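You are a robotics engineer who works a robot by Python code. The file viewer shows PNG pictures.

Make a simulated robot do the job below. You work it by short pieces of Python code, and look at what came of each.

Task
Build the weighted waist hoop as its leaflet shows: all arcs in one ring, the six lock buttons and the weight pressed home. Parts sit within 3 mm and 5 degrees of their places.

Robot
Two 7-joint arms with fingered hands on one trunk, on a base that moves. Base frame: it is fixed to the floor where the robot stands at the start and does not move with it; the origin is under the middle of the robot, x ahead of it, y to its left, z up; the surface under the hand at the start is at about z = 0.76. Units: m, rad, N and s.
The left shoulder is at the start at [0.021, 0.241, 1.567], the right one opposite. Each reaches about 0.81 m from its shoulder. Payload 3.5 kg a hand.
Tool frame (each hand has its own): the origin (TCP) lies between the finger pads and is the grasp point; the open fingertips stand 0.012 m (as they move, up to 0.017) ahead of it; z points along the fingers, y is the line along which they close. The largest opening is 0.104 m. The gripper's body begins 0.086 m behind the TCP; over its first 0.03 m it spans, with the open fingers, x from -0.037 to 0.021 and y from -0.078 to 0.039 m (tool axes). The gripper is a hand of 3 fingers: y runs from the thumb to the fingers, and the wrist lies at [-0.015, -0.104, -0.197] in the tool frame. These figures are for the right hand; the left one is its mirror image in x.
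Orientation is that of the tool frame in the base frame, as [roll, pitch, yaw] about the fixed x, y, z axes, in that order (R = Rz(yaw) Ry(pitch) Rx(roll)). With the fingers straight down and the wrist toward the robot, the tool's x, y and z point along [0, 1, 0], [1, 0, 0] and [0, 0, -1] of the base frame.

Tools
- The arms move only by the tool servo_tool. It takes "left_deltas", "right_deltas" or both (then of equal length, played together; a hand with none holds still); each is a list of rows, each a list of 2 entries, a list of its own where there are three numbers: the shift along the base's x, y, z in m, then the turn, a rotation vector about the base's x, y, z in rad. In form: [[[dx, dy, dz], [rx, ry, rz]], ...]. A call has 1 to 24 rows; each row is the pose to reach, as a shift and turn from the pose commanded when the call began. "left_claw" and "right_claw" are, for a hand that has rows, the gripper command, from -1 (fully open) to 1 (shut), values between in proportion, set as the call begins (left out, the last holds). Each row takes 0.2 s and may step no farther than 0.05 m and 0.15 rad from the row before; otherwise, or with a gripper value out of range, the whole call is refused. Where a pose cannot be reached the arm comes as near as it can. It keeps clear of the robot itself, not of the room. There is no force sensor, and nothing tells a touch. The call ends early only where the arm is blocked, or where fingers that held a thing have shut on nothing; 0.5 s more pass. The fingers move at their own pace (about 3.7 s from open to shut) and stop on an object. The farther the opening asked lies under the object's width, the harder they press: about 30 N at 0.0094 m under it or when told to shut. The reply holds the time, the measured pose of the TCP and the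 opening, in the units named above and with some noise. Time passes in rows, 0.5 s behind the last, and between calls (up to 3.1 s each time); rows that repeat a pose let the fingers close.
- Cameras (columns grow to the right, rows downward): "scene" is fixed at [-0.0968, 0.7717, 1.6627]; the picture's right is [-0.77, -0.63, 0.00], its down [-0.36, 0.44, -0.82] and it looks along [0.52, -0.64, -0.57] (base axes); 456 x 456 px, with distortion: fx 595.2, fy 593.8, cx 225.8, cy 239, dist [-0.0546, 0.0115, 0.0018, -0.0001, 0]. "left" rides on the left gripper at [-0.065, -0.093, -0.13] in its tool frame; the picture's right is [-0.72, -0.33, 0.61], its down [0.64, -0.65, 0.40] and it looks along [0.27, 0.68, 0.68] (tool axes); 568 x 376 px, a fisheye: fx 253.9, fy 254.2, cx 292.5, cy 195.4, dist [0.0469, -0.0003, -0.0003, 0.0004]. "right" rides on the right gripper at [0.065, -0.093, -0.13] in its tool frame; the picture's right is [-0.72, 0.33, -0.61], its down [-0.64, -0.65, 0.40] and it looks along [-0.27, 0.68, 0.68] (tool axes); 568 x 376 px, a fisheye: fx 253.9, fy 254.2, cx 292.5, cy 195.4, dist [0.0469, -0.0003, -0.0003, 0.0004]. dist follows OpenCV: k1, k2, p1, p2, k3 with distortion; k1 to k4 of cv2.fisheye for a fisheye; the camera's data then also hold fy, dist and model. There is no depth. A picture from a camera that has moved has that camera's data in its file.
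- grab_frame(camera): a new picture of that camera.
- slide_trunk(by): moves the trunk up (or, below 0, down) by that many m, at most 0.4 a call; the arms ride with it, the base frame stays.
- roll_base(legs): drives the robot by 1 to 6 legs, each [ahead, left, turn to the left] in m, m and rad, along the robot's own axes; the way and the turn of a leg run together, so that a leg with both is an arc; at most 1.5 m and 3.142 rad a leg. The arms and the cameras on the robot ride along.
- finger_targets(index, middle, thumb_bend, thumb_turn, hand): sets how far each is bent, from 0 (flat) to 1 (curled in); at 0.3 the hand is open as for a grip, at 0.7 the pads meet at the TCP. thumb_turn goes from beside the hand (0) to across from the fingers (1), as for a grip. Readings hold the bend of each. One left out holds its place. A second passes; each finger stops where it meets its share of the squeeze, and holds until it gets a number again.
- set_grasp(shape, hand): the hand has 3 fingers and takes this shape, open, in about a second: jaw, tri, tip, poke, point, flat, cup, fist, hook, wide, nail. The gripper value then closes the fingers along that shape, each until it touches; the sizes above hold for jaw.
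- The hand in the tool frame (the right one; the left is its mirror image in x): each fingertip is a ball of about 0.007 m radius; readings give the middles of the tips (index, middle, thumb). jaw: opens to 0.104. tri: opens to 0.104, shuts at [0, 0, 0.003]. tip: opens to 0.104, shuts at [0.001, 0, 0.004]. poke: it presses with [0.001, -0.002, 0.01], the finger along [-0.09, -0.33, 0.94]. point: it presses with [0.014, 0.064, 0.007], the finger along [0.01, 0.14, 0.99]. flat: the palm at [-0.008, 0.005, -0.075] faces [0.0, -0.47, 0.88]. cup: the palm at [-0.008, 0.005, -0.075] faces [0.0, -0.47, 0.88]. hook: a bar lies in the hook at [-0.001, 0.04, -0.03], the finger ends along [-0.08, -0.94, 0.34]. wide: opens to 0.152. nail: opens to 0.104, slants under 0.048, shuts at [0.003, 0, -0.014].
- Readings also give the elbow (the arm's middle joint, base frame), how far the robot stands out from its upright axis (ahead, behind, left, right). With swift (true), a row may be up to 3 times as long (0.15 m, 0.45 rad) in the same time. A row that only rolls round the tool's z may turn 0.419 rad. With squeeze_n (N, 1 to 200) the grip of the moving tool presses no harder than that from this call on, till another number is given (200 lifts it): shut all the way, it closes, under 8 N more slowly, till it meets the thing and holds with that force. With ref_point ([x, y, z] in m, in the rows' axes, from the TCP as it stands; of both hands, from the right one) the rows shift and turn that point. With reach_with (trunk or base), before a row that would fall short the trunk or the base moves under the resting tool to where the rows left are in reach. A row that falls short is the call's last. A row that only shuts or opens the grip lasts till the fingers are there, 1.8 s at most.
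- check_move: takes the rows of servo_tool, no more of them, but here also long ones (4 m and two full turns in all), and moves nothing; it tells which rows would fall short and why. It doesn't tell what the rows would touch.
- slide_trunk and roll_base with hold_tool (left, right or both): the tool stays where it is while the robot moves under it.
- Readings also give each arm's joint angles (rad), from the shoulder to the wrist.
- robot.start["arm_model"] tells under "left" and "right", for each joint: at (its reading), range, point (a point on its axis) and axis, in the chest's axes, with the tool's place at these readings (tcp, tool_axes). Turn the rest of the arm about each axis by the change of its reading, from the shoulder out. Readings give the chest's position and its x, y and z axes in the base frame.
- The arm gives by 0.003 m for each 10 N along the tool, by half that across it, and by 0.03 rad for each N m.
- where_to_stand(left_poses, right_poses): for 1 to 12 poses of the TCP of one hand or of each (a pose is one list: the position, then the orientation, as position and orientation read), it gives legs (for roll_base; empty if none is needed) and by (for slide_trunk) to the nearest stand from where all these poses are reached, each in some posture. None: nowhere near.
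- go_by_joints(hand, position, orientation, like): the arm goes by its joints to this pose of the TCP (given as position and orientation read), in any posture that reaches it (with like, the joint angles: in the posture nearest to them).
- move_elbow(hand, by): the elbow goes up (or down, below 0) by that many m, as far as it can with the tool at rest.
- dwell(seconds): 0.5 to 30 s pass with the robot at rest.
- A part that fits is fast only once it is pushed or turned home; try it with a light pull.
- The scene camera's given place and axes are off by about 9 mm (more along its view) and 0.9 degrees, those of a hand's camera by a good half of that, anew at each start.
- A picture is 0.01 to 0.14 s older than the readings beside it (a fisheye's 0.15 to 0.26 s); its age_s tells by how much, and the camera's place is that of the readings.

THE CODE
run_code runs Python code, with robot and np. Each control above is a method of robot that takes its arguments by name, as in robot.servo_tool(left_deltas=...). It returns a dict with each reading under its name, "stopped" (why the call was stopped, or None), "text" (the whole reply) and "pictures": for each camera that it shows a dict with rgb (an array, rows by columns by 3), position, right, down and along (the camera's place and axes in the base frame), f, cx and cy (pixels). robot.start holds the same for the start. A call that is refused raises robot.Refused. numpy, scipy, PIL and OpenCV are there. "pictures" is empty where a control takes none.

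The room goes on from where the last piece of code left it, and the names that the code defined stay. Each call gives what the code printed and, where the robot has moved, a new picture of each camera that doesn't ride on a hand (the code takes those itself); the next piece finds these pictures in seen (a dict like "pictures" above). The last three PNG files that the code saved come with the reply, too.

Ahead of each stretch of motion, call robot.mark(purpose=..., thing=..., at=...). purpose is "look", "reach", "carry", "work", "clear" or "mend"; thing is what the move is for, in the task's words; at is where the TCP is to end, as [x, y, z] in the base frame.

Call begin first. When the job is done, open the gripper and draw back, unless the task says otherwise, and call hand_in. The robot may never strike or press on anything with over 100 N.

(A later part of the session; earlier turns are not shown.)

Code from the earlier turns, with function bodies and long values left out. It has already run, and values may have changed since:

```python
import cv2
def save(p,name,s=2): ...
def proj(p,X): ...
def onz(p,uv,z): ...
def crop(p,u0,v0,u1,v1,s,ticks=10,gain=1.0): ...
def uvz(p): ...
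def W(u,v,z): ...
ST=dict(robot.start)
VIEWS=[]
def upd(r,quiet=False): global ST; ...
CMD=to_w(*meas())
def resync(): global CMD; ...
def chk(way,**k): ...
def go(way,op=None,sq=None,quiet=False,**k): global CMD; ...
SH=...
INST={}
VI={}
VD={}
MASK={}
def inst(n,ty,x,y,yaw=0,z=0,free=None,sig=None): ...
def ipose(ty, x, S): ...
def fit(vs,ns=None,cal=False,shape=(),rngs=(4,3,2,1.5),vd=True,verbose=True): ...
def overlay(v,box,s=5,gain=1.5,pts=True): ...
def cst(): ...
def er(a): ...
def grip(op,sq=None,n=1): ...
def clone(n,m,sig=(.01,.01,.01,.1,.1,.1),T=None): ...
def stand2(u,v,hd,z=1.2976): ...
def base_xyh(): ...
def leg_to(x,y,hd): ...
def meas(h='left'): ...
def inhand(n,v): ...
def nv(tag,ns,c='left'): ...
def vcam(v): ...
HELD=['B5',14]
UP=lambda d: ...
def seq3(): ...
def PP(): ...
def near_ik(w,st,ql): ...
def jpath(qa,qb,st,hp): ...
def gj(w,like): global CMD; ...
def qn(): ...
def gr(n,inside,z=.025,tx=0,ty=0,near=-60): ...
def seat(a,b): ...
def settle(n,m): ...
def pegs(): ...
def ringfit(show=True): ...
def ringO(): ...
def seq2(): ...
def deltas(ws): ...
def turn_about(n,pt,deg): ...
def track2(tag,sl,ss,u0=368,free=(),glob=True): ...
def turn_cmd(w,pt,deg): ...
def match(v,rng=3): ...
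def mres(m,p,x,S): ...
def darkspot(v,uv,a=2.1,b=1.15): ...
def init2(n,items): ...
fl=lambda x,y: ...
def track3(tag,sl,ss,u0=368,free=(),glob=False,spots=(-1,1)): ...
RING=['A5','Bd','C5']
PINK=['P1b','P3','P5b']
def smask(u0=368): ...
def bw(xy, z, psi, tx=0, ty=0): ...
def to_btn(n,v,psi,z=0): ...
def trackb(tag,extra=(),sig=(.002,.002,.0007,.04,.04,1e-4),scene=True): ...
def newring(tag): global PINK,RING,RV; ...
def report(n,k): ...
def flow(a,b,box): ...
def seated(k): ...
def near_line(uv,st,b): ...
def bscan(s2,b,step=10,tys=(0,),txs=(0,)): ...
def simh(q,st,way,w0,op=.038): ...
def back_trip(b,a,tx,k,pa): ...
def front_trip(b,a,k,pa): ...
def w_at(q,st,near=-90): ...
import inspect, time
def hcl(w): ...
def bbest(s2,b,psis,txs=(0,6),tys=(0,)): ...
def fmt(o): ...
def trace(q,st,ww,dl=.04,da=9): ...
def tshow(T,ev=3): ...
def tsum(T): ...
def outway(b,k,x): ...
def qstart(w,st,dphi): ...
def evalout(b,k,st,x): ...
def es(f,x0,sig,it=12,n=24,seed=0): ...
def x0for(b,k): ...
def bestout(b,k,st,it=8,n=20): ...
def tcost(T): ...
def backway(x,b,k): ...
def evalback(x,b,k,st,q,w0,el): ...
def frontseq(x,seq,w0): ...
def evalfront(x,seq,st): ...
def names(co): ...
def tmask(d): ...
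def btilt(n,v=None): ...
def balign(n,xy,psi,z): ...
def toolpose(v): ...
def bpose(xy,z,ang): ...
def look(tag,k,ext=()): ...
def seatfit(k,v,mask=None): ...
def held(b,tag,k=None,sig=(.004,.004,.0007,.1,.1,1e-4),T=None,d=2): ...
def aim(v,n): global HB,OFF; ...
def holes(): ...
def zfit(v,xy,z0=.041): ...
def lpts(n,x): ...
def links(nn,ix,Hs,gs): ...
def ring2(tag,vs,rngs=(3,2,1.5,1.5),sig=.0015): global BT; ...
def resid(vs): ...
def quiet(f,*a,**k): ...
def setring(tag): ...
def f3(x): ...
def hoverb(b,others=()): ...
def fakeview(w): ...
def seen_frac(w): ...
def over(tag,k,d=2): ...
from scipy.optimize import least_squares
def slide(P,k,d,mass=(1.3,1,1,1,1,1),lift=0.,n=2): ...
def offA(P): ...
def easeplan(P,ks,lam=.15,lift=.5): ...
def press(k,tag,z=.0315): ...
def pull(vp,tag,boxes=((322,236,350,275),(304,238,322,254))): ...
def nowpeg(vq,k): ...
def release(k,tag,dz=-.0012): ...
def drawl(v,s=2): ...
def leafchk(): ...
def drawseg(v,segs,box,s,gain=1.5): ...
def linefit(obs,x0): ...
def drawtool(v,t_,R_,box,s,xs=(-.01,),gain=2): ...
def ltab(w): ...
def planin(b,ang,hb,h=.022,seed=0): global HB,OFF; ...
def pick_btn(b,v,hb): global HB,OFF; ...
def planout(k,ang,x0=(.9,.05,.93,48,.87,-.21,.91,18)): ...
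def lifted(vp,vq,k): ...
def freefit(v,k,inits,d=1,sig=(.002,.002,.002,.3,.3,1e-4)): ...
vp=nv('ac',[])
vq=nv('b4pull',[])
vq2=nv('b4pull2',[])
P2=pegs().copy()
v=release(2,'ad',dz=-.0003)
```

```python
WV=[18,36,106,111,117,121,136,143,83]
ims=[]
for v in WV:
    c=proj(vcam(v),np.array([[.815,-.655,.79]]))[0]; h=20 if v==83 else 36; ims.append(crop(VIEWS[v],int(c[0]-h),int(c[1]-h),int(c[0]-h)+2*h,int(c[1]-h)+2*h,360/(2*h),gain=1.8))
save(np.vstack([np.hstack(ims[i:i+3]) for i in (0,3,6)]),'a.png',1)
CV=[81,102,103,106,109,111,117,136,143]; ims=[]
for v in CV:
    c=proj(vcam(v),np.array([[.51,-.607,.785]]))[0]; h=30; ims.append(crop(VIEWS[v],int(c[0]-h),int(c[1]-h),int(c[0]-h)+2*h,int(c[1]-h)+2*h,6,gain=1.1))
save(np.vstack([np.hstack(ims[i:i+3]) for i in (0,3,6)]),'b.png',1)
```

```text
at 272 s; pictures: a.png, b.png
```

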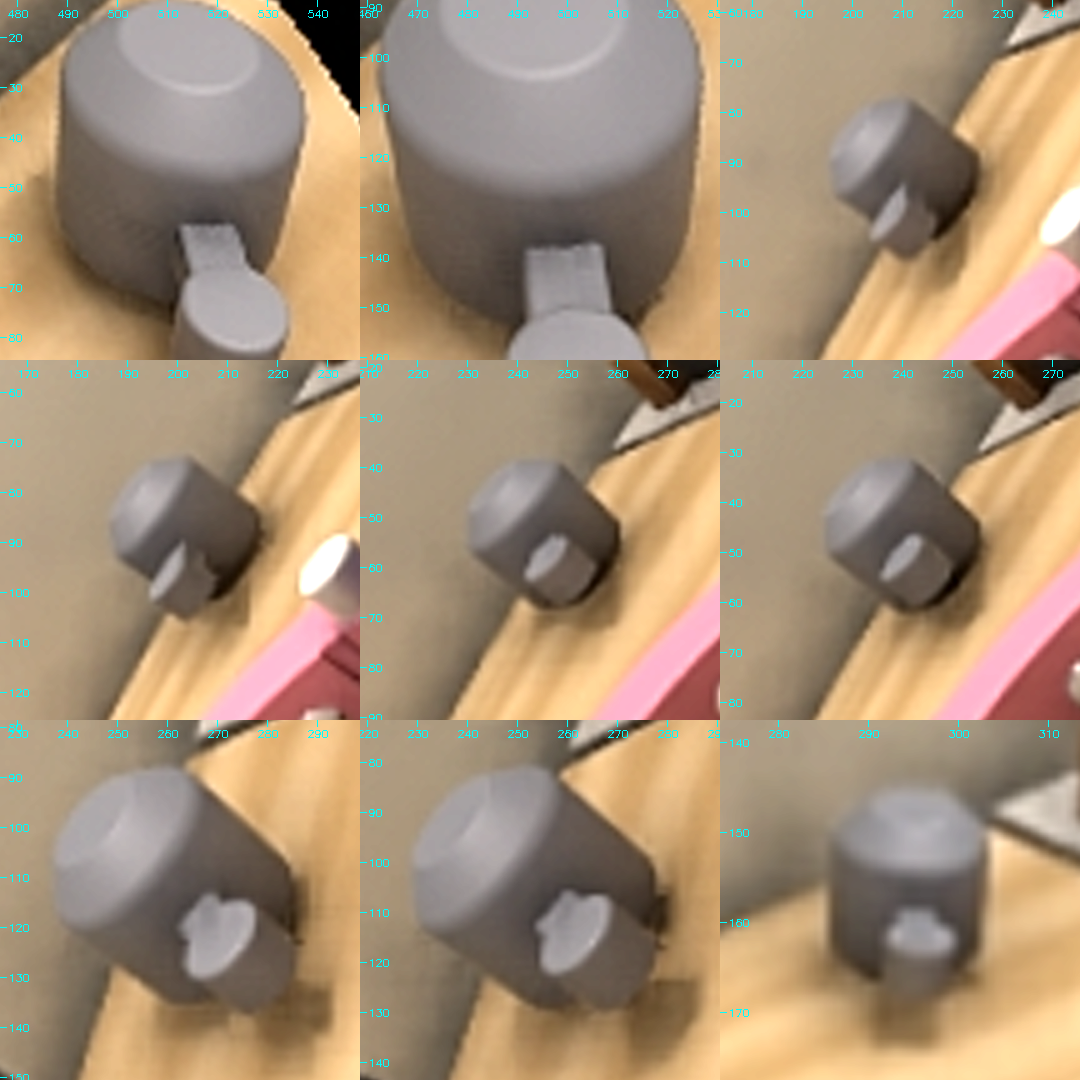

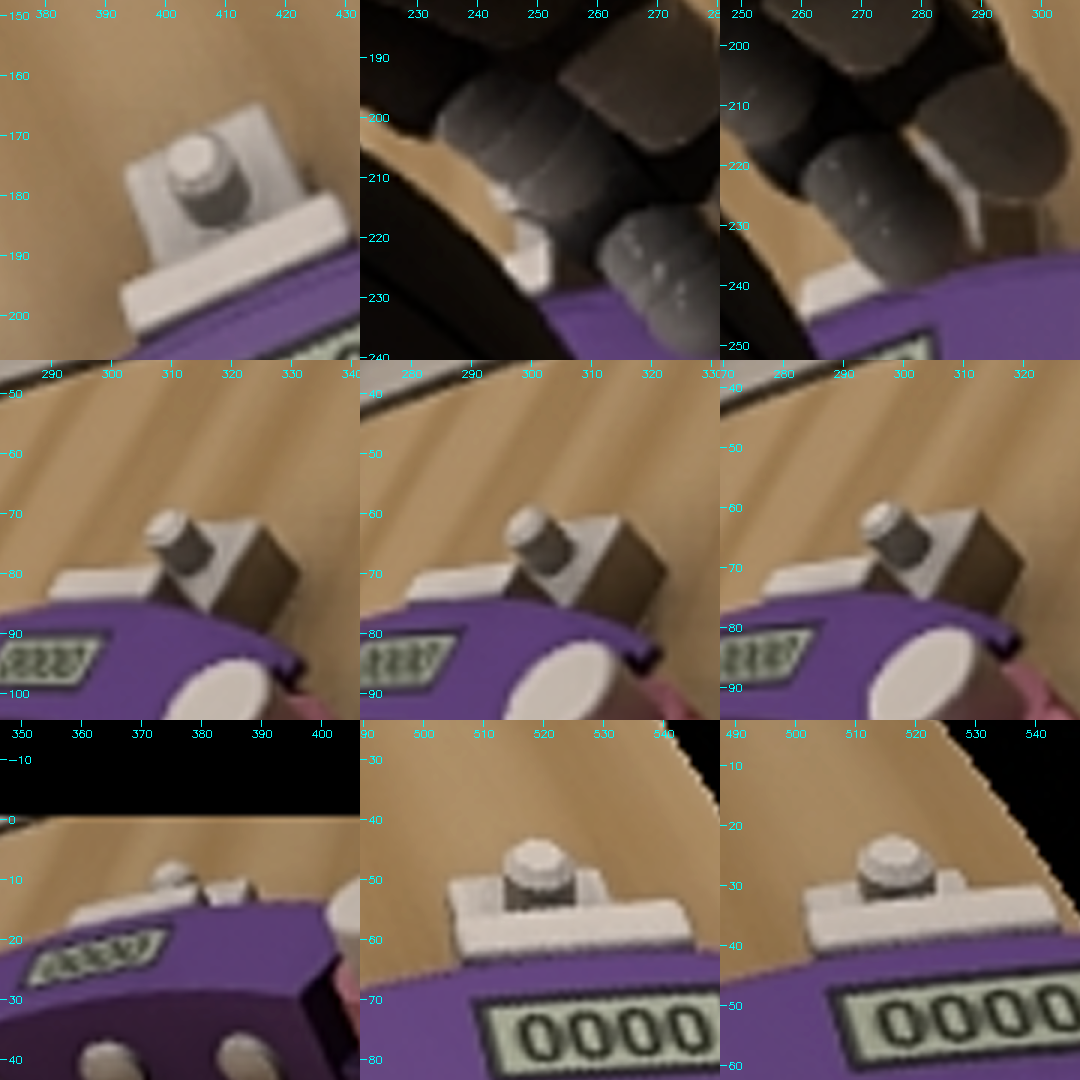

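```python
inst('Wt','wt',.823,-.667,yaw=128-180); keepVI={v:VI.get(v) for v in WV}
for v in WV: VI[v]=['Wt']
fit(WV,ns=['Wt'],shape=('wr','wh','wr2','wh2','wd','wsr','wz0','wz1'),rngs=(6,5,4,3,2,2,1.5),vd=False)
ims=[]
for v in WV:
    c=proj(vcam(v),np.array([[.812,-.65,.79]]))[0]; h=20 if v==83 else 50 if v<40 else 36; ims.append(overlay(v,(int(c[0]-h),int(c[1]-h),int(c[0]-h)+2*h,int(c[1]-h)+2*h),360/(2*h),gain=1.8)[:358,:358])
save(np.vstack([np.hstack(ims[i:i+3]) for i in (0,3,6)]),'a.png',1)
for v in WV: VI[v]=keepVI[v]
def triA(obs,x0):
    def f(x):
        r=[]
        for v,tag,px_ in obs: R,t=ipose('A',INST['A5.'+tag]['x'],SH); r+=list(proj(vcam(v),(R@x+t)[None])[0]-px_)
        return r
    r=least_squares(f,x0,x_scale=1e-3); return r.x.round(4),np.round(r.fun,1)
print(triA([(81,'t0',(405.3,173.3)),(106,'m2',(308.8,72.2)),(111,'s2',(295.7,62.0)),(136,'z2',(519.3,46.6)),(143,'ad',(516.4,25.0))],[.196,.001,.03]))
print(triA([(81,'t0',(415.5,164.6)),(106,'m2',(323.7,70.8)),(111,'s2',(312.6,60.5)),(136,'z2',(528.5,48.3))],[.21,-.01,.02]))
print(triA([(81,'t0',(392.2,195.5)),(106,'m2',(292,79.3)),(111,'s2',(279,70.3)),(136,'z2',(504.8,55.5)),(143,'ad',(502,33.5))],[.18,.017,.035]))
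```

```text
n 820 mad px 0.249
  Wt [ 0.8209 -0.6643  0.    ] [  0.     0.   -51.43] sd [0.18 0.27 0.01] [0.01 0.01 0.14]
{'wr': 27.73, 'wh': 49.59, 'wr2': 15.42, 'wh2': 61.05, 'wd': 51.76, 'wsr': 11.7, 'wz0': 19.48, 'wz1': 36.69}
(array([ 0.1948, -0.    ,  0.0318]), array([-0.4,  0.7,  0.2, -0.1,  0.2, -0.4,  0.1, -0.1,  0.3, -0.2]))
(array([ 0.2068, -0.0117,  0.0193]), array([-0. ,  0.2,  0.8,  0.5, -0.6, -0.2, -0. , -0.4]))
(array([0.1776, 0.0164, 0.0377]), array([-0.2, -0.4,  0. ,  0.2, -0.3, -0.3,  0.5,  0.3, -0.3,  0.2]))
at 272 s; pictures: a.png
```

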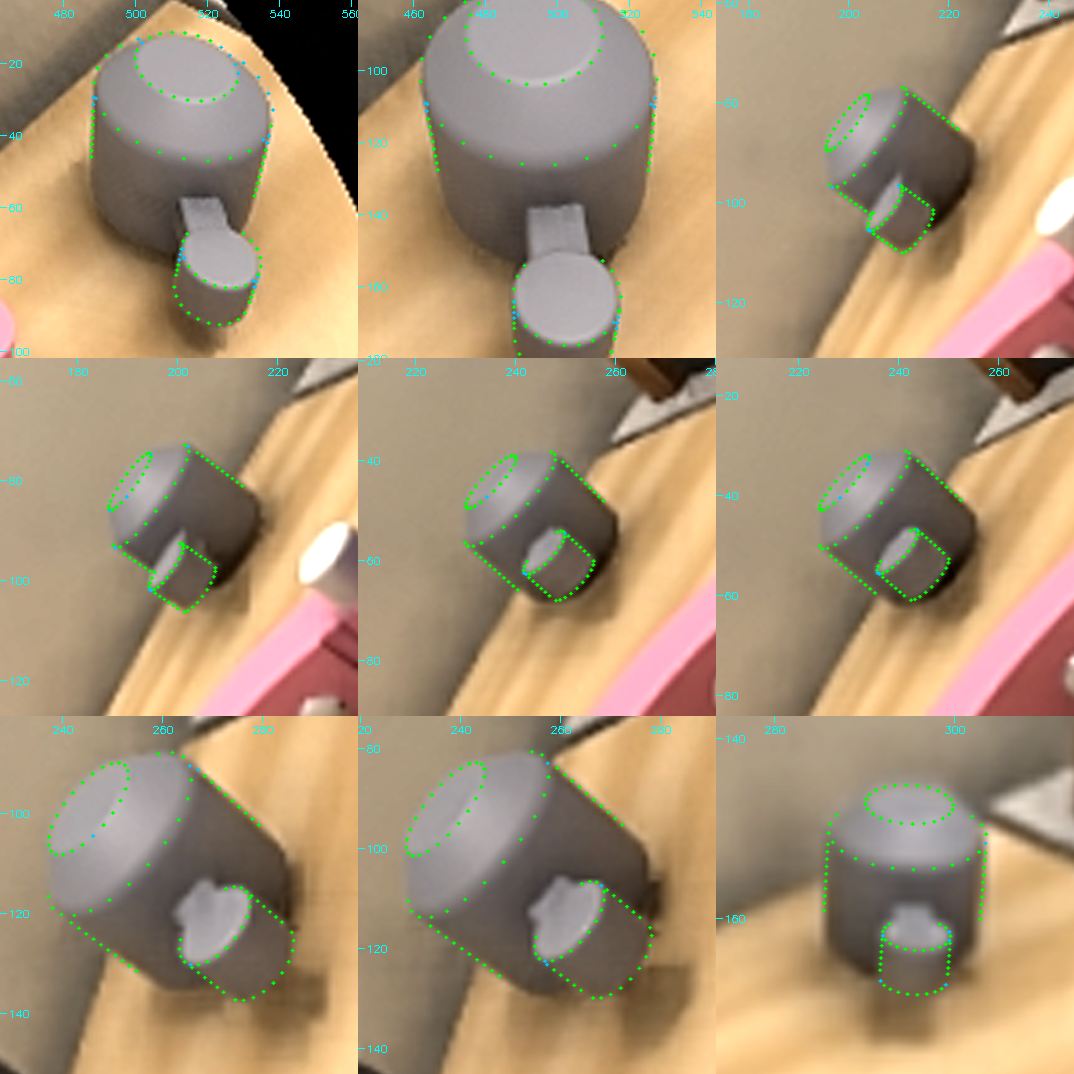

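```python
SH['ar']=.195; SH['az']=.032
pr=robot.grab_frame(camera='right')['pictures']['right']; save(np.clip(pr['rgb']*1.3,0,255).astype(np.uint8),'r.png',1.6)
def cpeg(): R,t=ipose('A',INST[RING[0]]['x'],SH); return (R@[SH['ar'],0,0]+t)[:2],np.degrees(INST[RING[0]]['x'][5])
xw=INST['Wt']['x']; HB=np.array([.001,0,.0395]); OFF=CMD[:3]-meas()[0]; pk,aA=cpeg(); print(pk,aA)
for vb in (-.33,-.35):
  st=stand2(.195,vb,-80); sh=np.array(st[:2])-np.array(cst()[:2])
  for rel in (-32,-38):
    a=np.degrees(xw[5])+rel; wg=bpose(xw[:2],0,[a,0,0]); wp=bpose(pk+SH['wd']*er(aA),0,[aA+rel,0,0])
    for h,back in ((.06,0),(.075,.04)):
        w1=wg+UP(h); w1[:2]-=sh+back*er(-8); T1=trace(qn(),cst(),[CMD,CMD+UP(.03),w1]); w2=w1.copy(); w2[:2]+=sh
        T2=trace(T1['Q'][-1],st,[w2,wg+UP(.045),wg,wg+UP(.03),wp+UP(.03),wp]); print(vb,rel,h,'|',tsum(T1),'|',tsum(T2),'q3 %.2f'%T2['Q'][:,3].min())
tshow(T1,1); tshow(T2,2); print(proj(vcam(83),np.array([[*pk,.79],[*(pk+.08*er(aA)),.79],[*pegs()[0],.81]])))
```

```text
[ 0.5107 -0.6077] -103.26745499218464
-0.33 -32 0.06 | cost 11.1 arm 15 hand 15 mg 0.36 dq 0.91 q5 0.20 | cost 4.3 arm 41 hand 44 mg 0.18 dq 0.19 q5 0.15 q3 0.72
-0.33 -32 0.075 | cost 14.3 arm 7 hand 2 mg 0.58 dq 0.96 q5 0.20 | cost 8.1 arm 42 hand 44 mg 0.02 dq 0.28 q5 0.05 q3 0.72
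-0.33 -38 0.06 | cost 9.9 arm 17 hand 17 mg 0.30 dq 0.81 q5 0.18 | cost 5.0 arm 30 hand 35 mg 0.17 dq 0.21 q5 0.29 q3 0.59
-0.33 -38 0.075 | cost 14.5 arm 10 hand -1 mg 0.43 dq 0.90 q5 0.19 | cost 7.9 arm 31 hand 36 mg 0.04 dq 0.21 q5 0.24 q3 0.59
-0.35 -32 0.06 | cost 13.4 arm 8 hand 8 mg 0.28 dq 0.99 q5 0.18 | cost 5.9 arm 41 hand 44 mg 0.10 dq 0.22 q5 0.12 q3 0.78
-0.35 -32 0.075 | cost 17.7 arm 2 hand -14 mg 0.49 dq 0.88 q5 0.17 | cost 11.6 arm 42 hand 44 mg -0.12 dq 0.29 q5 0.01 q3 0.78
-0.35 -38 0.06 | cost 12.1 arm 11 hand 11 mg 0.24 dq 0.86 q5 0.15 | cost 6.4 arm 30 hand 35 mg 0.11 dq 0.19 q5 0.27 q3 0.67
-0.35 -38 0.075 | cost 17.3 arm 3 hand -10 mg 0.34 dq 0.93 q5 0.19 | cost 10.0 arm 31 hand 36 mg -0.04 dq 0.20 q5 0.21 q3 0.67
[ 0.76 -0.35  0.82] [-58.   1.   1.] [ 1.01  0.93 -1.58  1.29  0.56 -0.69  1.35] a 48 h 94 mg 0.99 Ez 1.18
[ 0.76 -0.35  0.85] [-58.   1.   1.] [ 1.06  0.99 -1.57  1.39  0.6  -0.75  1.32] a 59 h 98 mg 0.99 Ez 1.19
[ 0.77 -0.32  0.85] [-63.   1.   1.] [ 1.06  1.1  -1.6   1.44  0.63 -0.63  1.22] a 39 h 58 mg 0.97 Ez 1.21
[ 0.79 -0.29  0.86] [-68.   1.   1.] [ 1.06  1.2  -1.64  1.47  0.69 -0.5   1.08] a 19 h 23 mg 0.93 Ez 1.22
[ 0.81 -0.26  0.86] [-74.   0.   0.] [ 1.09  1.29 -1.71  1.47  0.84 -0.36  0.87] a 3 h 3 mg 0.86 Ez 1.24
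[ 0.83 -0.23  0.87] [-79.   0.   0.] [ 1.19  1.36 -1.86  1.44  1.21 -0.22  0.44] a 14 h 12 mg 0.70 Ez 1.25
[ 0.85 -0.2   0.87] [-84.   0.   0.] [ 1.21  1.42 -1.91  1.38  2.05 -0.19 -0.49] a 40 h -10 mg 0.66 Ez 1.26
[ 0.86 -0.17  0.88] [-89.   0.   0.] [ 0.96  1.46 -1.64  1.3   2.52 -0.32 -1.08] a 67 h 9 mg 0.34 Ez 1.26
[ 0.87 -0.54  0.88] [-89.   0.   0.] [ 0.96  1.46 -1.64  1.3   2.52 -0.32 -1.08] a 70 h 75 mg 0.34 Ez 1.26
[ 0.91 -0.54  0.85] [-89.   0.   0.] [ 0.85  1.29 -1.55  0.93  2.78 -0.49 -1.37] a 31 h 36 mg 0.08 Ez 1.22
[ 0.91 -0.54  0.8 ] [-89.   0.   0.] [ 0.73  1.12 -1.47  0.67  2.9  -0.56 -1.53] a 31 h 36 mg -0.04 Ez 1.17
[ 0.87 -0.55  0.83] [-95.   0.   0.] [ 0.8   1.3  -1.54  1.04  2.8  -0.44 -1.46] a 55 h 60 mg 0.06 Ez 1.22
[ 0.8  -0.56  0.83] [-107.    0.    0.] [ 0.83  1.36 -1.58  1.31  2.69 -0.36 -1.48] a 106 h 111 mg 0.17 Ez 1.23
[ 0.73 -0.56  0.83] [-118.    0.    0.] [ 0.91  1.37 -1.68  1.52  2.49 -0.3  -1.41] a 157 h 162 mg 0.37 Ez 1.24
[ 0.66 -0.57  0.83] [-130.    0.    0.] [ 1.04  1.33 -1.83  1.68  2.21 -0.26 -1.23] a 170 h 216 mg 0.65 Ez 1.23
[ 0.59 -0.58  0.83] [-141.    0.    0.] [ 1.2   1.23 -2.01  1.8   1.9  -0.24 -0.99] a 170 h 272 mg 0.55 Ez 1.23
[ 0.59 -0.58  0.8 ] [-141.    0.    0.] [ 1.06  1.17 -1.93  1.7   2.04 -0.21 -1.16] a 140 h 272 mg 0.64 Ez 1.21
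[[372.9129 195.2789]
 [391.2419 186.8066]
 [378.798  207.7686]]
at 272 s; pictures: r.png
```

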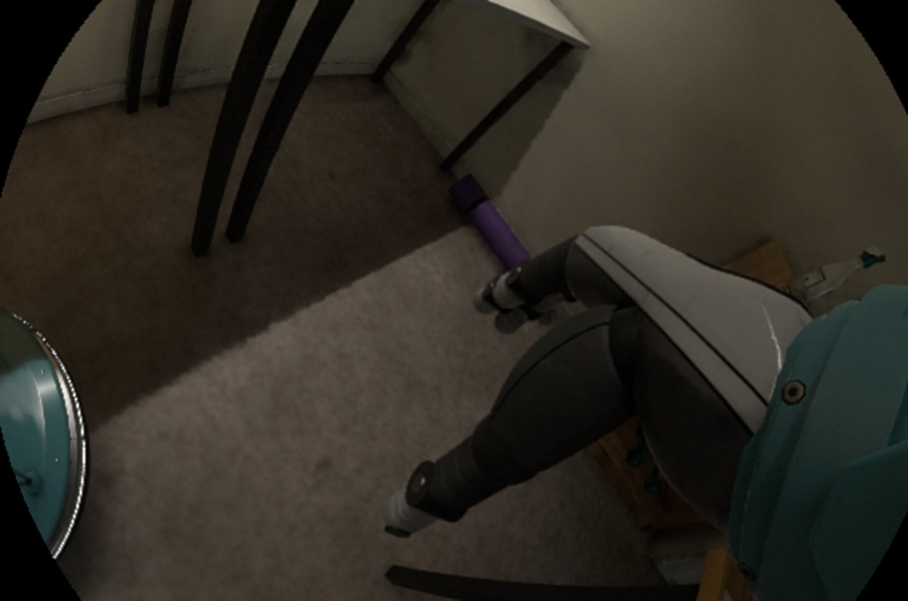

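```python
vr=nv('rightcam',[],'right')
oz=lambda v,px_,z:(onz(vcam(v),*px_,z) if len(inspect.signature(onz).parameters)==4 else onz(vcam(v),px_,z))
for nm_,px_ in dict(runner=(388,578),runner2=(640,597),shelf=(640,528),shelf2=(590,445),bell=(470,200),leg=(202,252),leg2=(236,238)).items(): print(nm_,uvz(oz(vr,np.array(px_)/1.6,0)).round(2))
print(uvz(np.array(ST['right_position'])),uvz(np.array(ST['right_elbow'])))
for vb in (-.32,-.34):
  st=stand2(.195,vb,-80); sh=np.array(st[:2])-np.array(cst()[:2]); w1=CMD+UP(.045); q1=trace(qn(),cst(),[CMD,w1])['Q'][-1]; w2=w1.copy(); w2[:2]+=sh; T1=trace(q1,st,[w2,w1]); print(T1['Q'][-1].round(2),T1['dq'].max())
  for rel in (-32,-38):
    a=np.degrees(xw[5])+rel; wg=bpose(xw[:2],0,[a,0,0]); wp=bpose(pk+SH['wd']*er(aA),0,[aA+rel,0,0])
    T2=trace(T1['Q'][-1],st,[w1,wg+UP(.05),wg,wg+UP(.03),wp+UP(.03),wp]); print(vb,rel,tsum(T2),'q3 %.2f'%T2['Q'][:,3].min())
tshow(T2,1)
```

```text
view 144 rightcam right
runner [-0.51 -0.5   0.  ]
runner2 [-1.46 -1.1   0.  ]
shelf [-1.3  -1.34  0.  ]
shelf2 [-0.84 -1.38  0.  ]
bell [ 0.22 -1.67  0.  ]
leg [ 0.39 -0.61 -0.  ]
leg2 [ 0.39 -0.71 -0.  ]
[-0.1105 -0.3743  0.7885] [-0.2543 -0.0441  1.106 ]
[ 0.73  1.8  -1.92  2.04 -0.55 -0.54  2.35] 0.2220293467105104
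-0.32 -32 cost 38.4 arm 42 hand 44 mg -0.53 dq 1.43 q5 0.08 q3 0.69
-0.32 -38 cost 18.0 arm 31 hand 36 mg 0.04 dq 1.23 q5 0.03 q3 0.55
[ 0.75  1.83 -1.99  2.03 -0.67 -0.54  2.45] 0.21540793621521592
-0.34 -32 cost 4.0 arm 42 hand 44 mg 0.42 dq 0.24 q5 0.07 q3 0.76
-0.34 -38 cost 13.4 arm 31 hand 36 mg 0.07 dq 0.99 q5 0.01 q3 0.63
[ 0.76 -0.35  0.86] [-58.   1.   1.] [ 0.75  1.83 -1.99  2.03 -0.67 -0.54  2.45] a 102 h 102 mg 0.48 Ez 1.33
[ 0.78 -0.37  0.86] [-62.   1.   1.] [ 0.76  1.79 -1.91  1.94 -0.65 -0.42  2.39] a 115 h 115 mg 0.57 Ez 1.32
[ 0.8  -0.4   0.86] [-67.   1.   1.] [ 0.78  1.74 -1.84  1.83 -0.64 -0.29  2.35] a 135 h 136 mg 0.65 Ez 1.31
[ 0.82 -0.43  0.86] [-71.   1.   1.] [ 0.82  1.68 -1.79  1.71 -0.67 -0.16  2.34] a 149 h 127 mg 0.66 Ez 1.30
[ 0.84 -0.46  0.86] [-76.   0.   0.] [ 1.31  1.62 -2.18  1.57 -0.93 -0.01  2.52] a 120 h 108 mg 0.39 Ez 1.28
[ 0.86 -0.49  0.85] [-80.   0.   0.] [ 1.49  1.51 -2.36  1.4   0.06  0.13  1.54] a 90 h 88 mg 0.21 Ez 1.27
[ 0.88 -0.51  0.85] [-85.   0.   0.] [ 1.42  1.38 -2.32  1.19  0.14  0.28  1.49] a 60 h 65 mg 0.24 Ez 1.26
[ 0.91 -0.54  0.85] [-89.   0.   0.] [ 1.33  1.23 -2.29  0.93  0.2   0.47  1.48] a 31 h 36 mg 0.27 Ez 1.24
[ 0.91 -0.54  0.83] [-89.   0.   0.] [ 1.17  1.15 -2.21  0.8   0.31  0.51  1.4 ] a 31 h 36 mg 0.35 Ez 1.22
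[ 0.91 -0.54  0.8 ] [-89.   0.   0.] [ 1.03  1.06 -2.15  0.63  0.39  0.58  1.36] a 31 h 36 mg 0.33 Ez 1.19
[ 0.91 -0.54  0.83] [-89.   0.   0.] [ 1.21  1.17 -2.23  0.83  0.29  0.5   1.41] a 31 h 36 mg 0.33 Ez 1.22
[ 0.87 -0.55  0.83] [-95.   0.   0.] [ 1.27  1.23 -2.24  1.02  0.23  0.43  1.34] a 55 h 60 mg 0.32 Ez 1.24
[ 0.83 -0.55  0.83] [-101.    0.    0.] [ 1.32  1.27 -2.26  1.17  0.17  0.38  1.3 ] a 80 h 85 mg 0.31 Ez 1.24
[ 0.8  -0.56  0.83] [-107.    0.    0.] [ 1.37  1.29 -2.28  1.3   0.1   0.33  1.27] a 106 h 111 mg 0.28 Ez 1.25
[ 0.76 -0.56  0.83] [-112.    0.    0.] [ 1.41  1.29 -2.32  1.41  0.04  0.29  1.26] a 131 h 136 mg 0.25 Ez 1.25
[ 0.73 -0.56  0.83] [-118.    0.    0.] [ 1.45  1.28 -2.35  1.5  -0.02  0.25  1.25] a 157 h 162 mg 0.21 Ez 1.26
[ 0.69 -0.57  0.83] [-124.    0.    0.] [ 1.49  1.26 -2.4   1.59 -0.07  0.21  1.24] a 170 h 189 mg 0.17 Ez 1.26
[ 0.66 -0.57  0.83] [-130.    0.    0.] [ 1.52  1.21 -2.44  1.66 -0.11  0.18  1.24] a 170 h 216 mg 0.13 Ez 1.26
[ 0.62 -0.58  0.83] [-136.    0.    0.] [ 1.54  1.16 -2.47  1.73 -0.14  0.14  1.24] a 170 h 243 mg 0.09 Ez 1.26
[ 0.59 -0.58  0.83] [-141.    0.    0.] [ 1.56  1.09 -2.5   1.78 -0.17  0.1   1.23] a 170 h 272 mg 0.07 Ez 1.26
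[ 0.59 -0.58  0.8 ] [-141.    0.    0.] [ 1.36  1.07 -2.34  1.68 -0.16  0.12  1.18] a 140 h 272 mg 0.23 Ez 1.23
at 272 s; pictures: none, as the robot has not moved
```

```python
go([CMD+UP(.045)],hold=0,quiet=True)
a=np.degrees(xw[5])-33; wg=bpose(xw[:2],0,[a,0,0]); robot.mark(purpose='reach',thing='weight',at=[float(x) for x in wg[:3]])
r=upd(robot.roll_base(legs=[leg_to(*W(.195,-.335,0)[:2],-80)],hold_tool='left')); resync(); print(uvz(np.r_[base_xyh()[:2],0]),CMD)
vs=nv('ringS5',[],'scene'); vh=nv('ringS5h',[]); save(VIEWS[vs],'s.png',2)
```

```text
err mm [-1.2 -1.7  1.5] deg [-0.02 -0.01  0.03] rows 3
stopped None t 280.5 pos [0.7003, -0.4611, 0.8631] rpy [-3.123, -0.017, 0.554] w 0.0388
 q [0.778, 1.826, -1.986, 2.042, -0.604, -0.536, 2.377] E [0.6801, -0.2773, 1.3227] chest [0.1507, -0.3882, 1.2965] hd -80.4
[ 0.1965 -0.3422  0.    ] [  0.7     -0.461    0.8634 -58.2791   1.0379   1.0674]
view 145 ringS5 scene
view 146 ringS5h left
at 281 s; pictures: scene, s.png
```

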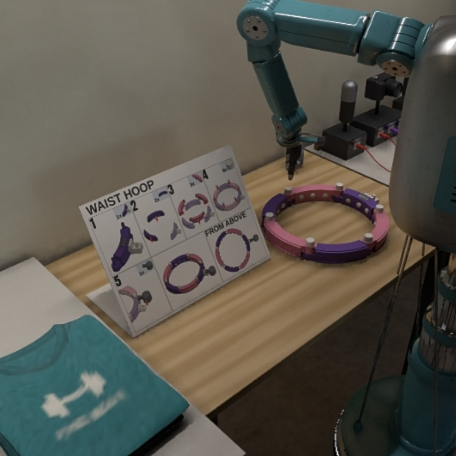

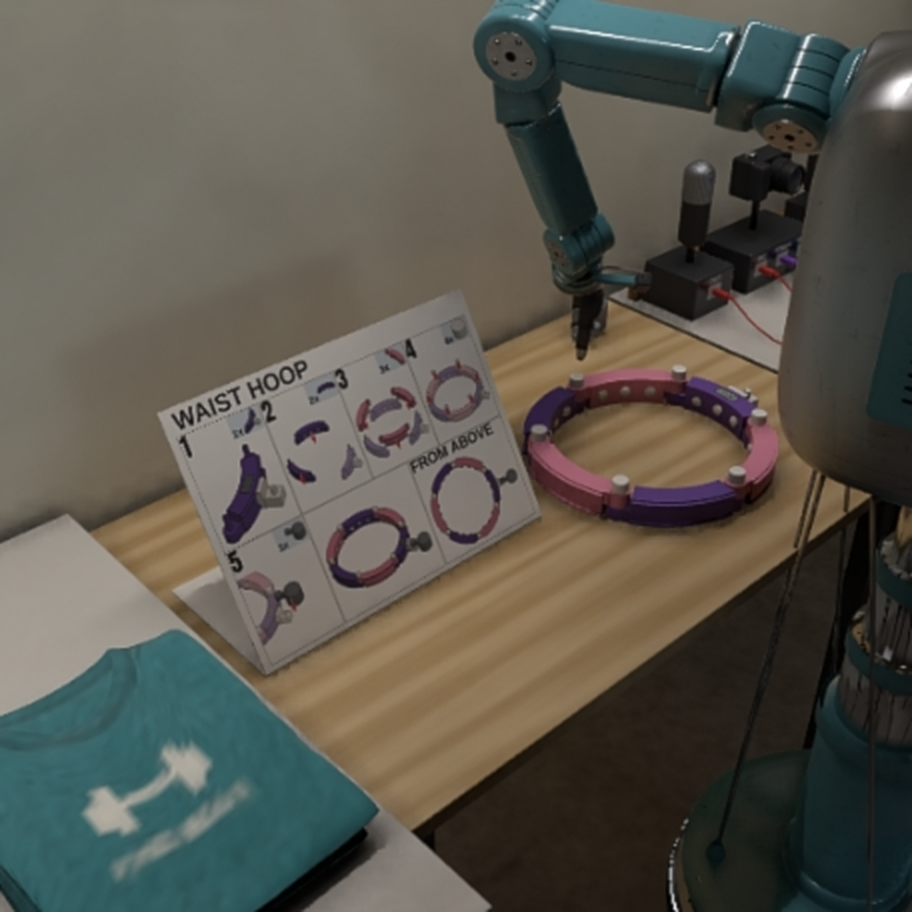

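```python
def avgscene(tag,n=4):
    v=nv(tag,[],'scene'); ims=[VIEWS[v]['rgb'].astype(np.float32)]+[robot.grab_frame(camera='scene')['pictures']['scene']['rgb'].astype(np.float32) for _ in range(n-1)]
    VIEWS[v]['rgb']=np.round(np.mean(ims,0)).astype(np.uint8); MASK[v]=smask(388); return v
vs=avgscene('ringS5avg')
ring2('ae',[vs],sig=.002); print(pegs().round(4).tolist())
ring2('af',[143,vs,146],sig=.002); print(pegs().round(4).tolist(),(offA(pegs())*1e3).round(1).tolist())
def parts():
    x=INST[RING[0]]['x']; aA=np.degrees(x[5]); OA=x[:2]-.15*er(aA)
    for n in RING[1:]+PINK:
        y=INST[n]['x']; k=np.round((np.degrees(y[5])-aA)/60); print('  ',n,'off mm %.1f'%(np.linalg.norm(y[:2]-OA-.15*er(aA+60*k))*1e3),'yaw %.1f'%(np.degrees(y[5])-aA-60*k))
parts(); save(overlay(vs,(255,170,400,275),8,gain=1.8),'o.png',1)
```

```text
view 147 ringS5avg scene
O [ 0.5543 -0.4178] a -102.83 radial [-0.3  0.8 -2.1  2.1 -1.5  0.1] tang [-0.  -0.3  0.2  0.2 -0.4  0.4] gaps [149.8 149.8 149.6]
   off in frame of A [0.  0.  3.5 2.9 1.6 1.7]
 buttons z [('D0', np.float64(39.7), np.float64(0.6), array([0. , 0.1])), ('D1', np.float64(39.9), np.float64(0.6), array([ 0.1, -0.2])), ('D5', np.float64(40.7), np.float64(0.6), array([-0.1,  0.1])), ('D4', np.float64(39.9), np.float64(0.6), array([-0.3, -0.1])), ('D3', np.float64(40.2), np.float64(0.6), array([-0.4,  0. ])), ('D2', np.float64(39.8), np.float64(0.6), array([ 0.1, -0. ]))] VD [array([ 0.,  0., -0., -0.,  0.,  0.])]
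[[0.4525, -0.5276], [0.5985, -0.5619], [0.6986, -0.4505], [0.6576, -0.3062], [0.5109, -0.2758], [0.4078, -0.3848]]
O [ 0.5545 -0.4175] a -102.84 radial [-0.5  0.6 -2.6  2.6 -2.1  0.4] tang [-0.1 -0.2  0.1 -0.  -0.4  0.6] gaps [149.2 150.  149.4]
   off in frame of A [0.  0.  3.8 2.9 2.1 2.1]
 buttons z [('D0', np.float64(40.0), np.float64(0.5), array([ 0.1, -0. ])), ('D1', np.float64(40.2), np.float64(0.2), array([ 0.4, -0.1])), ('D5', np.float64(40.9), np.float64(0.6), array([-0.1,  0.1])), ('D4', np.float64(39.7), np.float64(0.6), array([-0.2, -0.2])), ('D3', np.float64(40.2), np.float64(0.5), array([-0.3, -0.3])), ('D2', np.float64(40.1), np.float64(0.3), array([ 0.1, -0.1]))] VD [array([ 0.3, -0.1,  0.2, -0.3,  0.4, -0.2]), array([-0.,  0.,  0., -0., -0.,  0.]), array([ 0.8, -0.8,  0.6,  0.5,  0.3, -0.6])]
[[0.4528, -0.5271], [0.5988, -0.5614], [0.6982, -0.4502], [0.6583, -0.3056], [0.5112, -0.276], [0.4077, -0.3846]] [[0.0, 0.0], [0.0, 0.0], [3.3, -2.0], [-0.0, -2.9], [1.0, 1.9], [1.8, 1.2]]
   Bd.af off mm 2.5 yaw -1.3
   C5.af off mm 1.9 yaw -0.4
   P1b.af off mm 1.8 yaw 1.3
   P3.af off mm 1.3 yaw 1.9
   P5b.af off mm 1.1 yaw 0.7
at 281 s; pictures: o.png
```

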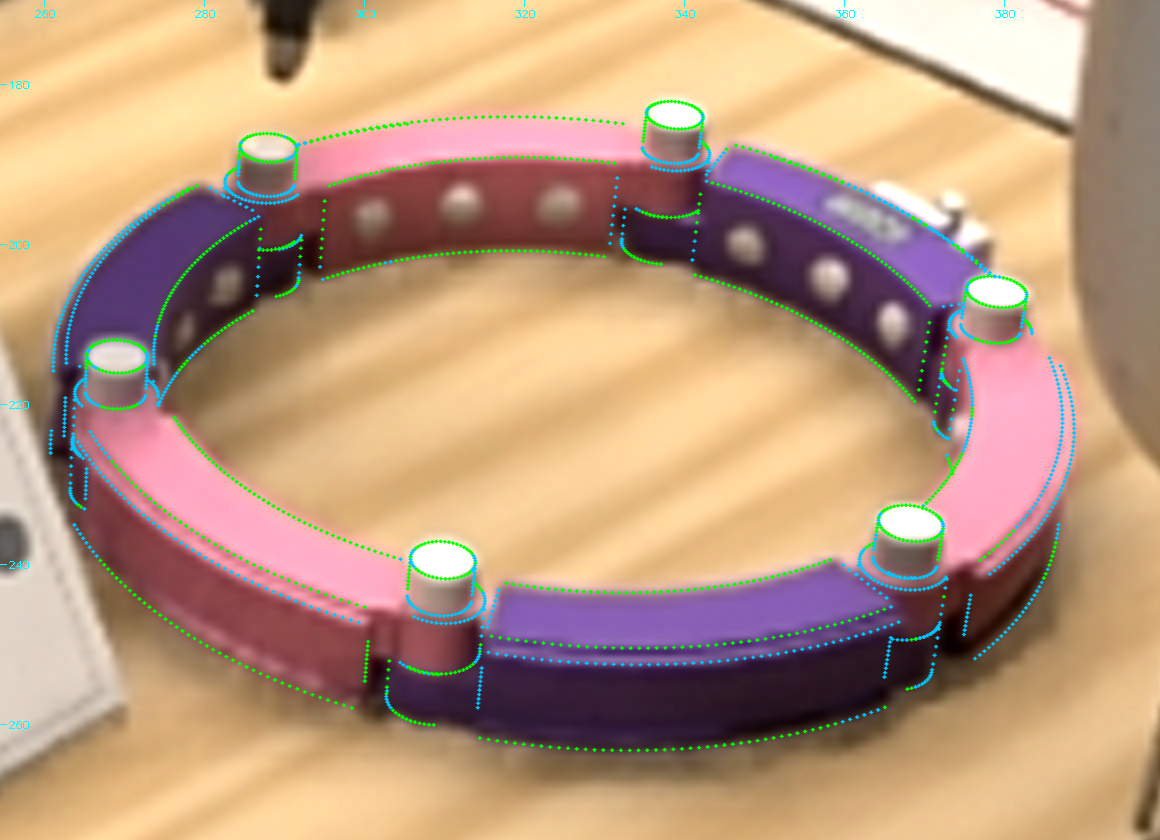

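```python
OFF=np.zeros(3); HB=np.array([.001,0,.0395]); wg=bpose(xw[:2],0,[a,0,0]); wp=bpose(pk+SH['wd']*er(aA),0,[aA-33,0,0])
T=trace(qn(),cst(),[CMD,wg+UP(.045),wg,wg+UP(.03),wp+UP(.03),wp],.02,5); print(tsum(T)); chk([wg+UP(.045),wg,wg+UP(.03),wp+UP(.03),wp])
```

```text
cost 3.7 arm 40 hand 45 mg 0.36 dq 0.15 q5 0.02
20 every row is in reach
left fingertips at the last pose, as now bent (base frame): [[0.475, -0.671, 0.797], [0.487, -0.683, 0.797], [0.518, -0.639, 0.798]]
at 281 s; pictures: scene
```

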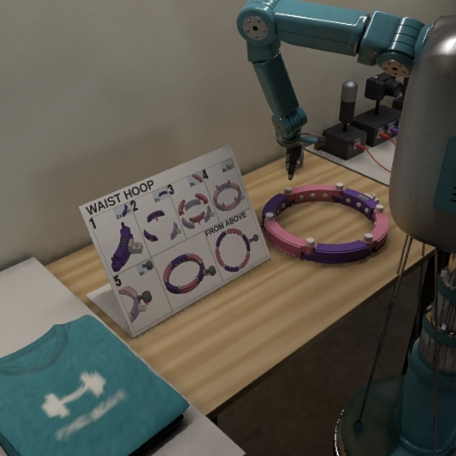

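```python
go([wg+UP(.045)],op=.076,hold=2)
v=nv('wthover',['Wt']); vs=nv('wthovers',['Wt'],'scene'); print(ST['left_fingertips']); save(overlay(v,(200,150,460,376),4.5,gain=1.6),'o.png',1); print((inhand('Wt',v)[0]*1e3).round(1))
```

```text
stopped None t 283.3 pos [0.8204, -0.6648, 0.8454] rpy [3.139, -0.002, 0.097] w 0.0741
 q [0.846, 1.309, -1.538, 1.004, -0.452, 0.38, 1.936] E [0.6822, -0.3942, 1.2231] chest [0.1507, -0.3886, 1.2965] hd -80.4
 err mm [ 0.1 -0.6 -0.2] deg [-0.18 -0.12  0.05] rows 10
view 148 wthover left
view 149 wthovers scene
[[-0.0057, 0.0441, 0.0042], [0.011, 0.0446, 0.0044], [0.0002, -0.046, 0.003]]
[ 0.7 -1.  84. ]
at 283 s; pictures: scene, o.png
```

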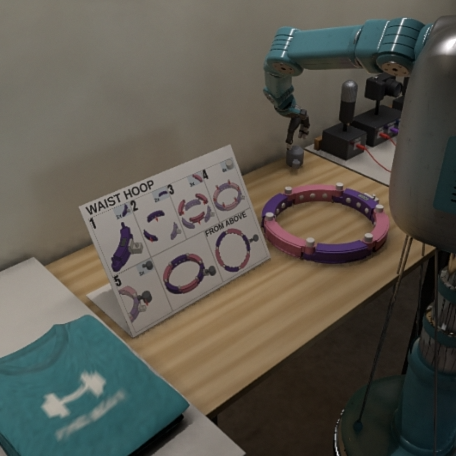

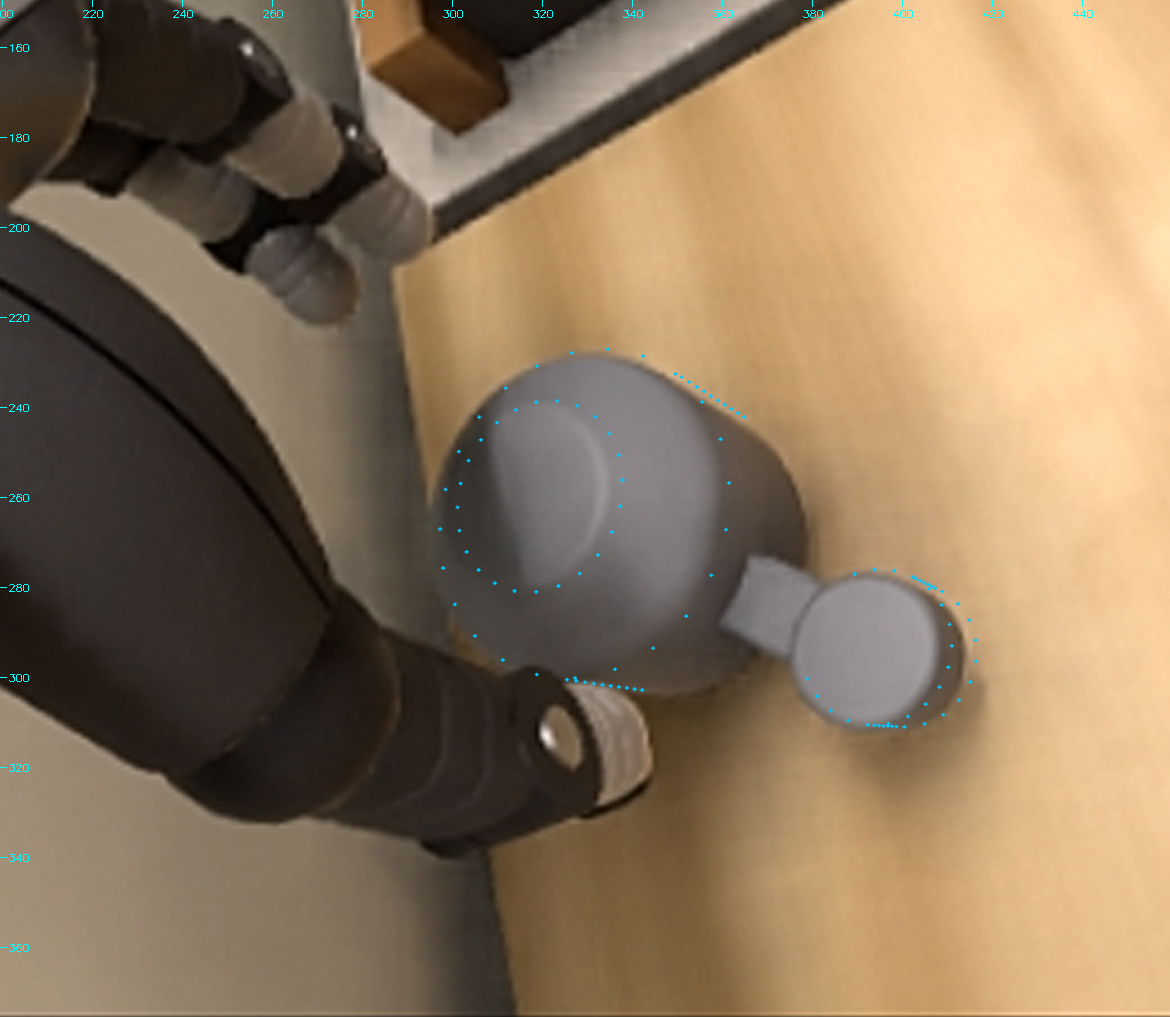

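```python
def polymask(pts):
    m=np.zeros((376,568),np.uint8); cv2.fillPoly(m,[np.array(pts,np.int32)],1); return m>0
MASK[148]=polymask([(0,0),(300,150),(300,215),(280,230),(285,285),(320,294),(346,300),(350,376),(0,376)])
WV2=[18,36,111,117,136,143,83,148,149]; keepVI={v:VI.get(v) for v in WV2}; keepVD={v:VD.get(v,np.zeros(6)).copy() for v in WV2[:-2]}
for v in WV2: VI[v]=['Wt']
fit(WV2,ns=['Wt'],shape=('wr','wh','wr2','wh2','wd','wsr','wz0','wz1'),rngs=(4,3,2,1.5)); print([(VD[v]*1e3).round(1) for v in WV2])
for v in WV2[:-2]: VI[v]=keepVI[v]; VD[v]=keepVD[v]
a_,R_=inhand('Wt',148); print((a_*1e3).round(1),(a_+R_@[-SH['wd'],0,0])*1e3); save(overlay(148,(280,210,430,330),7,gain=1.6),'o.png',1)
```

```text
n 802 mad px 0.186
  Wt [ 0.8223 -0.6659  0.    ] [  0.     0.   -51.28] sd [0.47 0.53 0.01] [0.01 0.01 0.14]
{'wr': 27.86, 'wh': 48.81, 'wr2': 15.44, 'wh2': 60.89, 'wd': 51.84, 'wsr': 11.65, 'wz0': 18.26, 'wz1': 35.9}
[array([  1.2,  -1. ,   0.7,  -0.6,  -3.9, -10.2]), array([-0.4, -0.5,  0.8,  0.6, -0.7, -0.5]), array([ 0.1,  0.4,  0.2, -0.9,  0.4, -0.2]), array([ 0.1, -0.1, -0. ,  0.2,  0.1,  0.1]), array([-0.6,  0.1, -0. , -0.2, -0.8, -0.3]), array([ 0.3, -0.1,  0. ,  0.1,  0.4,  0.1]), array([-0., -0.,  0.,  0., -0., -0.]), array([ 0.4, -0.7,  0.1,  0.5,  0.3, -0.2]), array([-0., -0.,  0.,  0., -0., -0.])]
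[ 2.8  0.3 84. ] [-25.5581 -43.1355  83.815 ]
at 283 s; pictures: o.png
```

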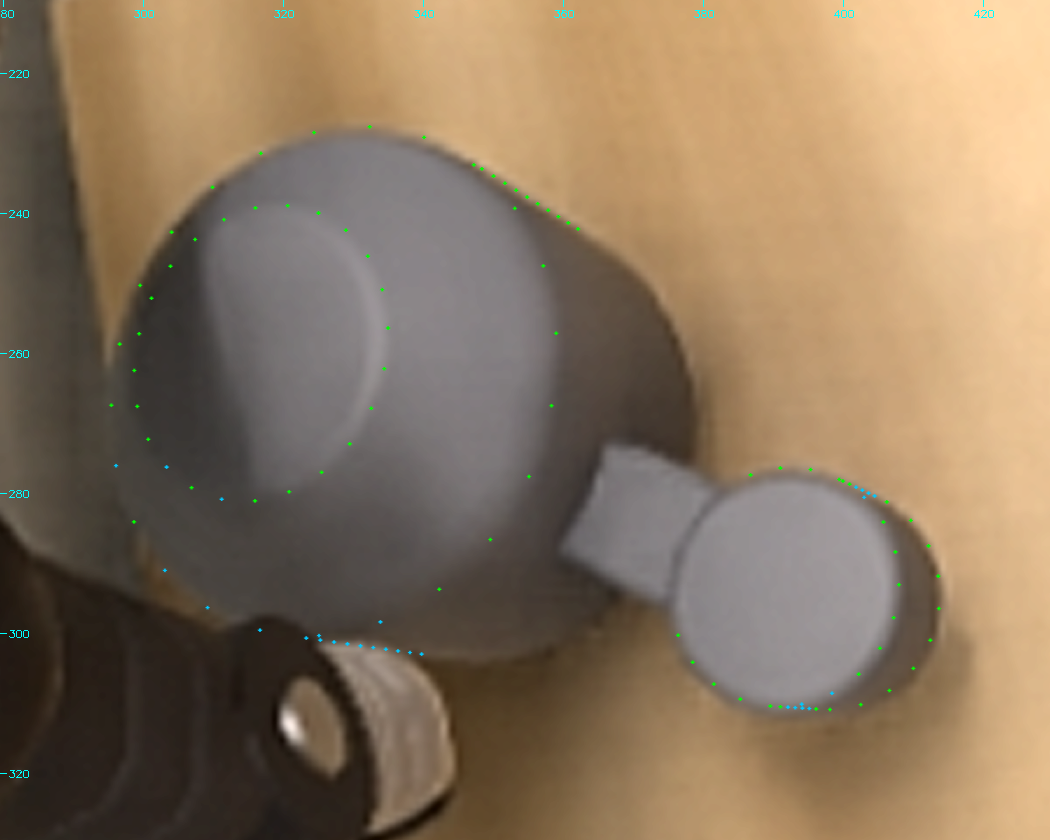

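```python
OFF=CMD[:3]-toolpose(148)[0]; HB=np.array([.001,-.0005,.0395]); w=bpose(INST['Wt']['x'][:2],0,[-86.5,0,0]); print(tsum(trace(qn(),cst(),[CMD,w])))
go([w+UP(.028),w],vl=.016,smooth=.5,hold=0,quiet=True); grip(0,30)
v=nv('wtgrip',[]); vs=nv('wtgrips',[],'scene'); clone('Wt','Wt_%d'%v,sig=(.003,.003,.0007,.05,.05,.06)); HELD[:]=['Wt_%d'%v,v]; VI[v]=VI[vs]=[HELD[0]]
save(overlay(v,(200,150,460,376),4.5,gain=1.6),'o.png',1)
```

```text
cost 0.7 arm 35 hand 40 mg 0.41 dq 0.16 q5 0.38
 err mm [-0.4  0.3  0.4] deg [-0.1  -0.05  0.12] rows 5
stopped None t 286.5 pos [0.821, -0.6654, 0.8019] rpy [3.141, -0.001, 0.063] w 0.0422
 q [0.716, 1.138, -1.415, 0.728, -0.323, 0.49, 1.717] E [0.6638, -0.4168, 1.1752] chest [0.1505, -0.3885, 1.2965] hd -80.4
 tips [[-0.0061, 0.0304, 0.0042], [0.0114, 0.029, 0.0038], [0.0006, -0.0319, 0.0035]] [0.52, 0.53, 0.55, 1.0]
view 150 wtgrip left
view 151 wtgrips scene
at 287 s; pictures: scene, o.png
```

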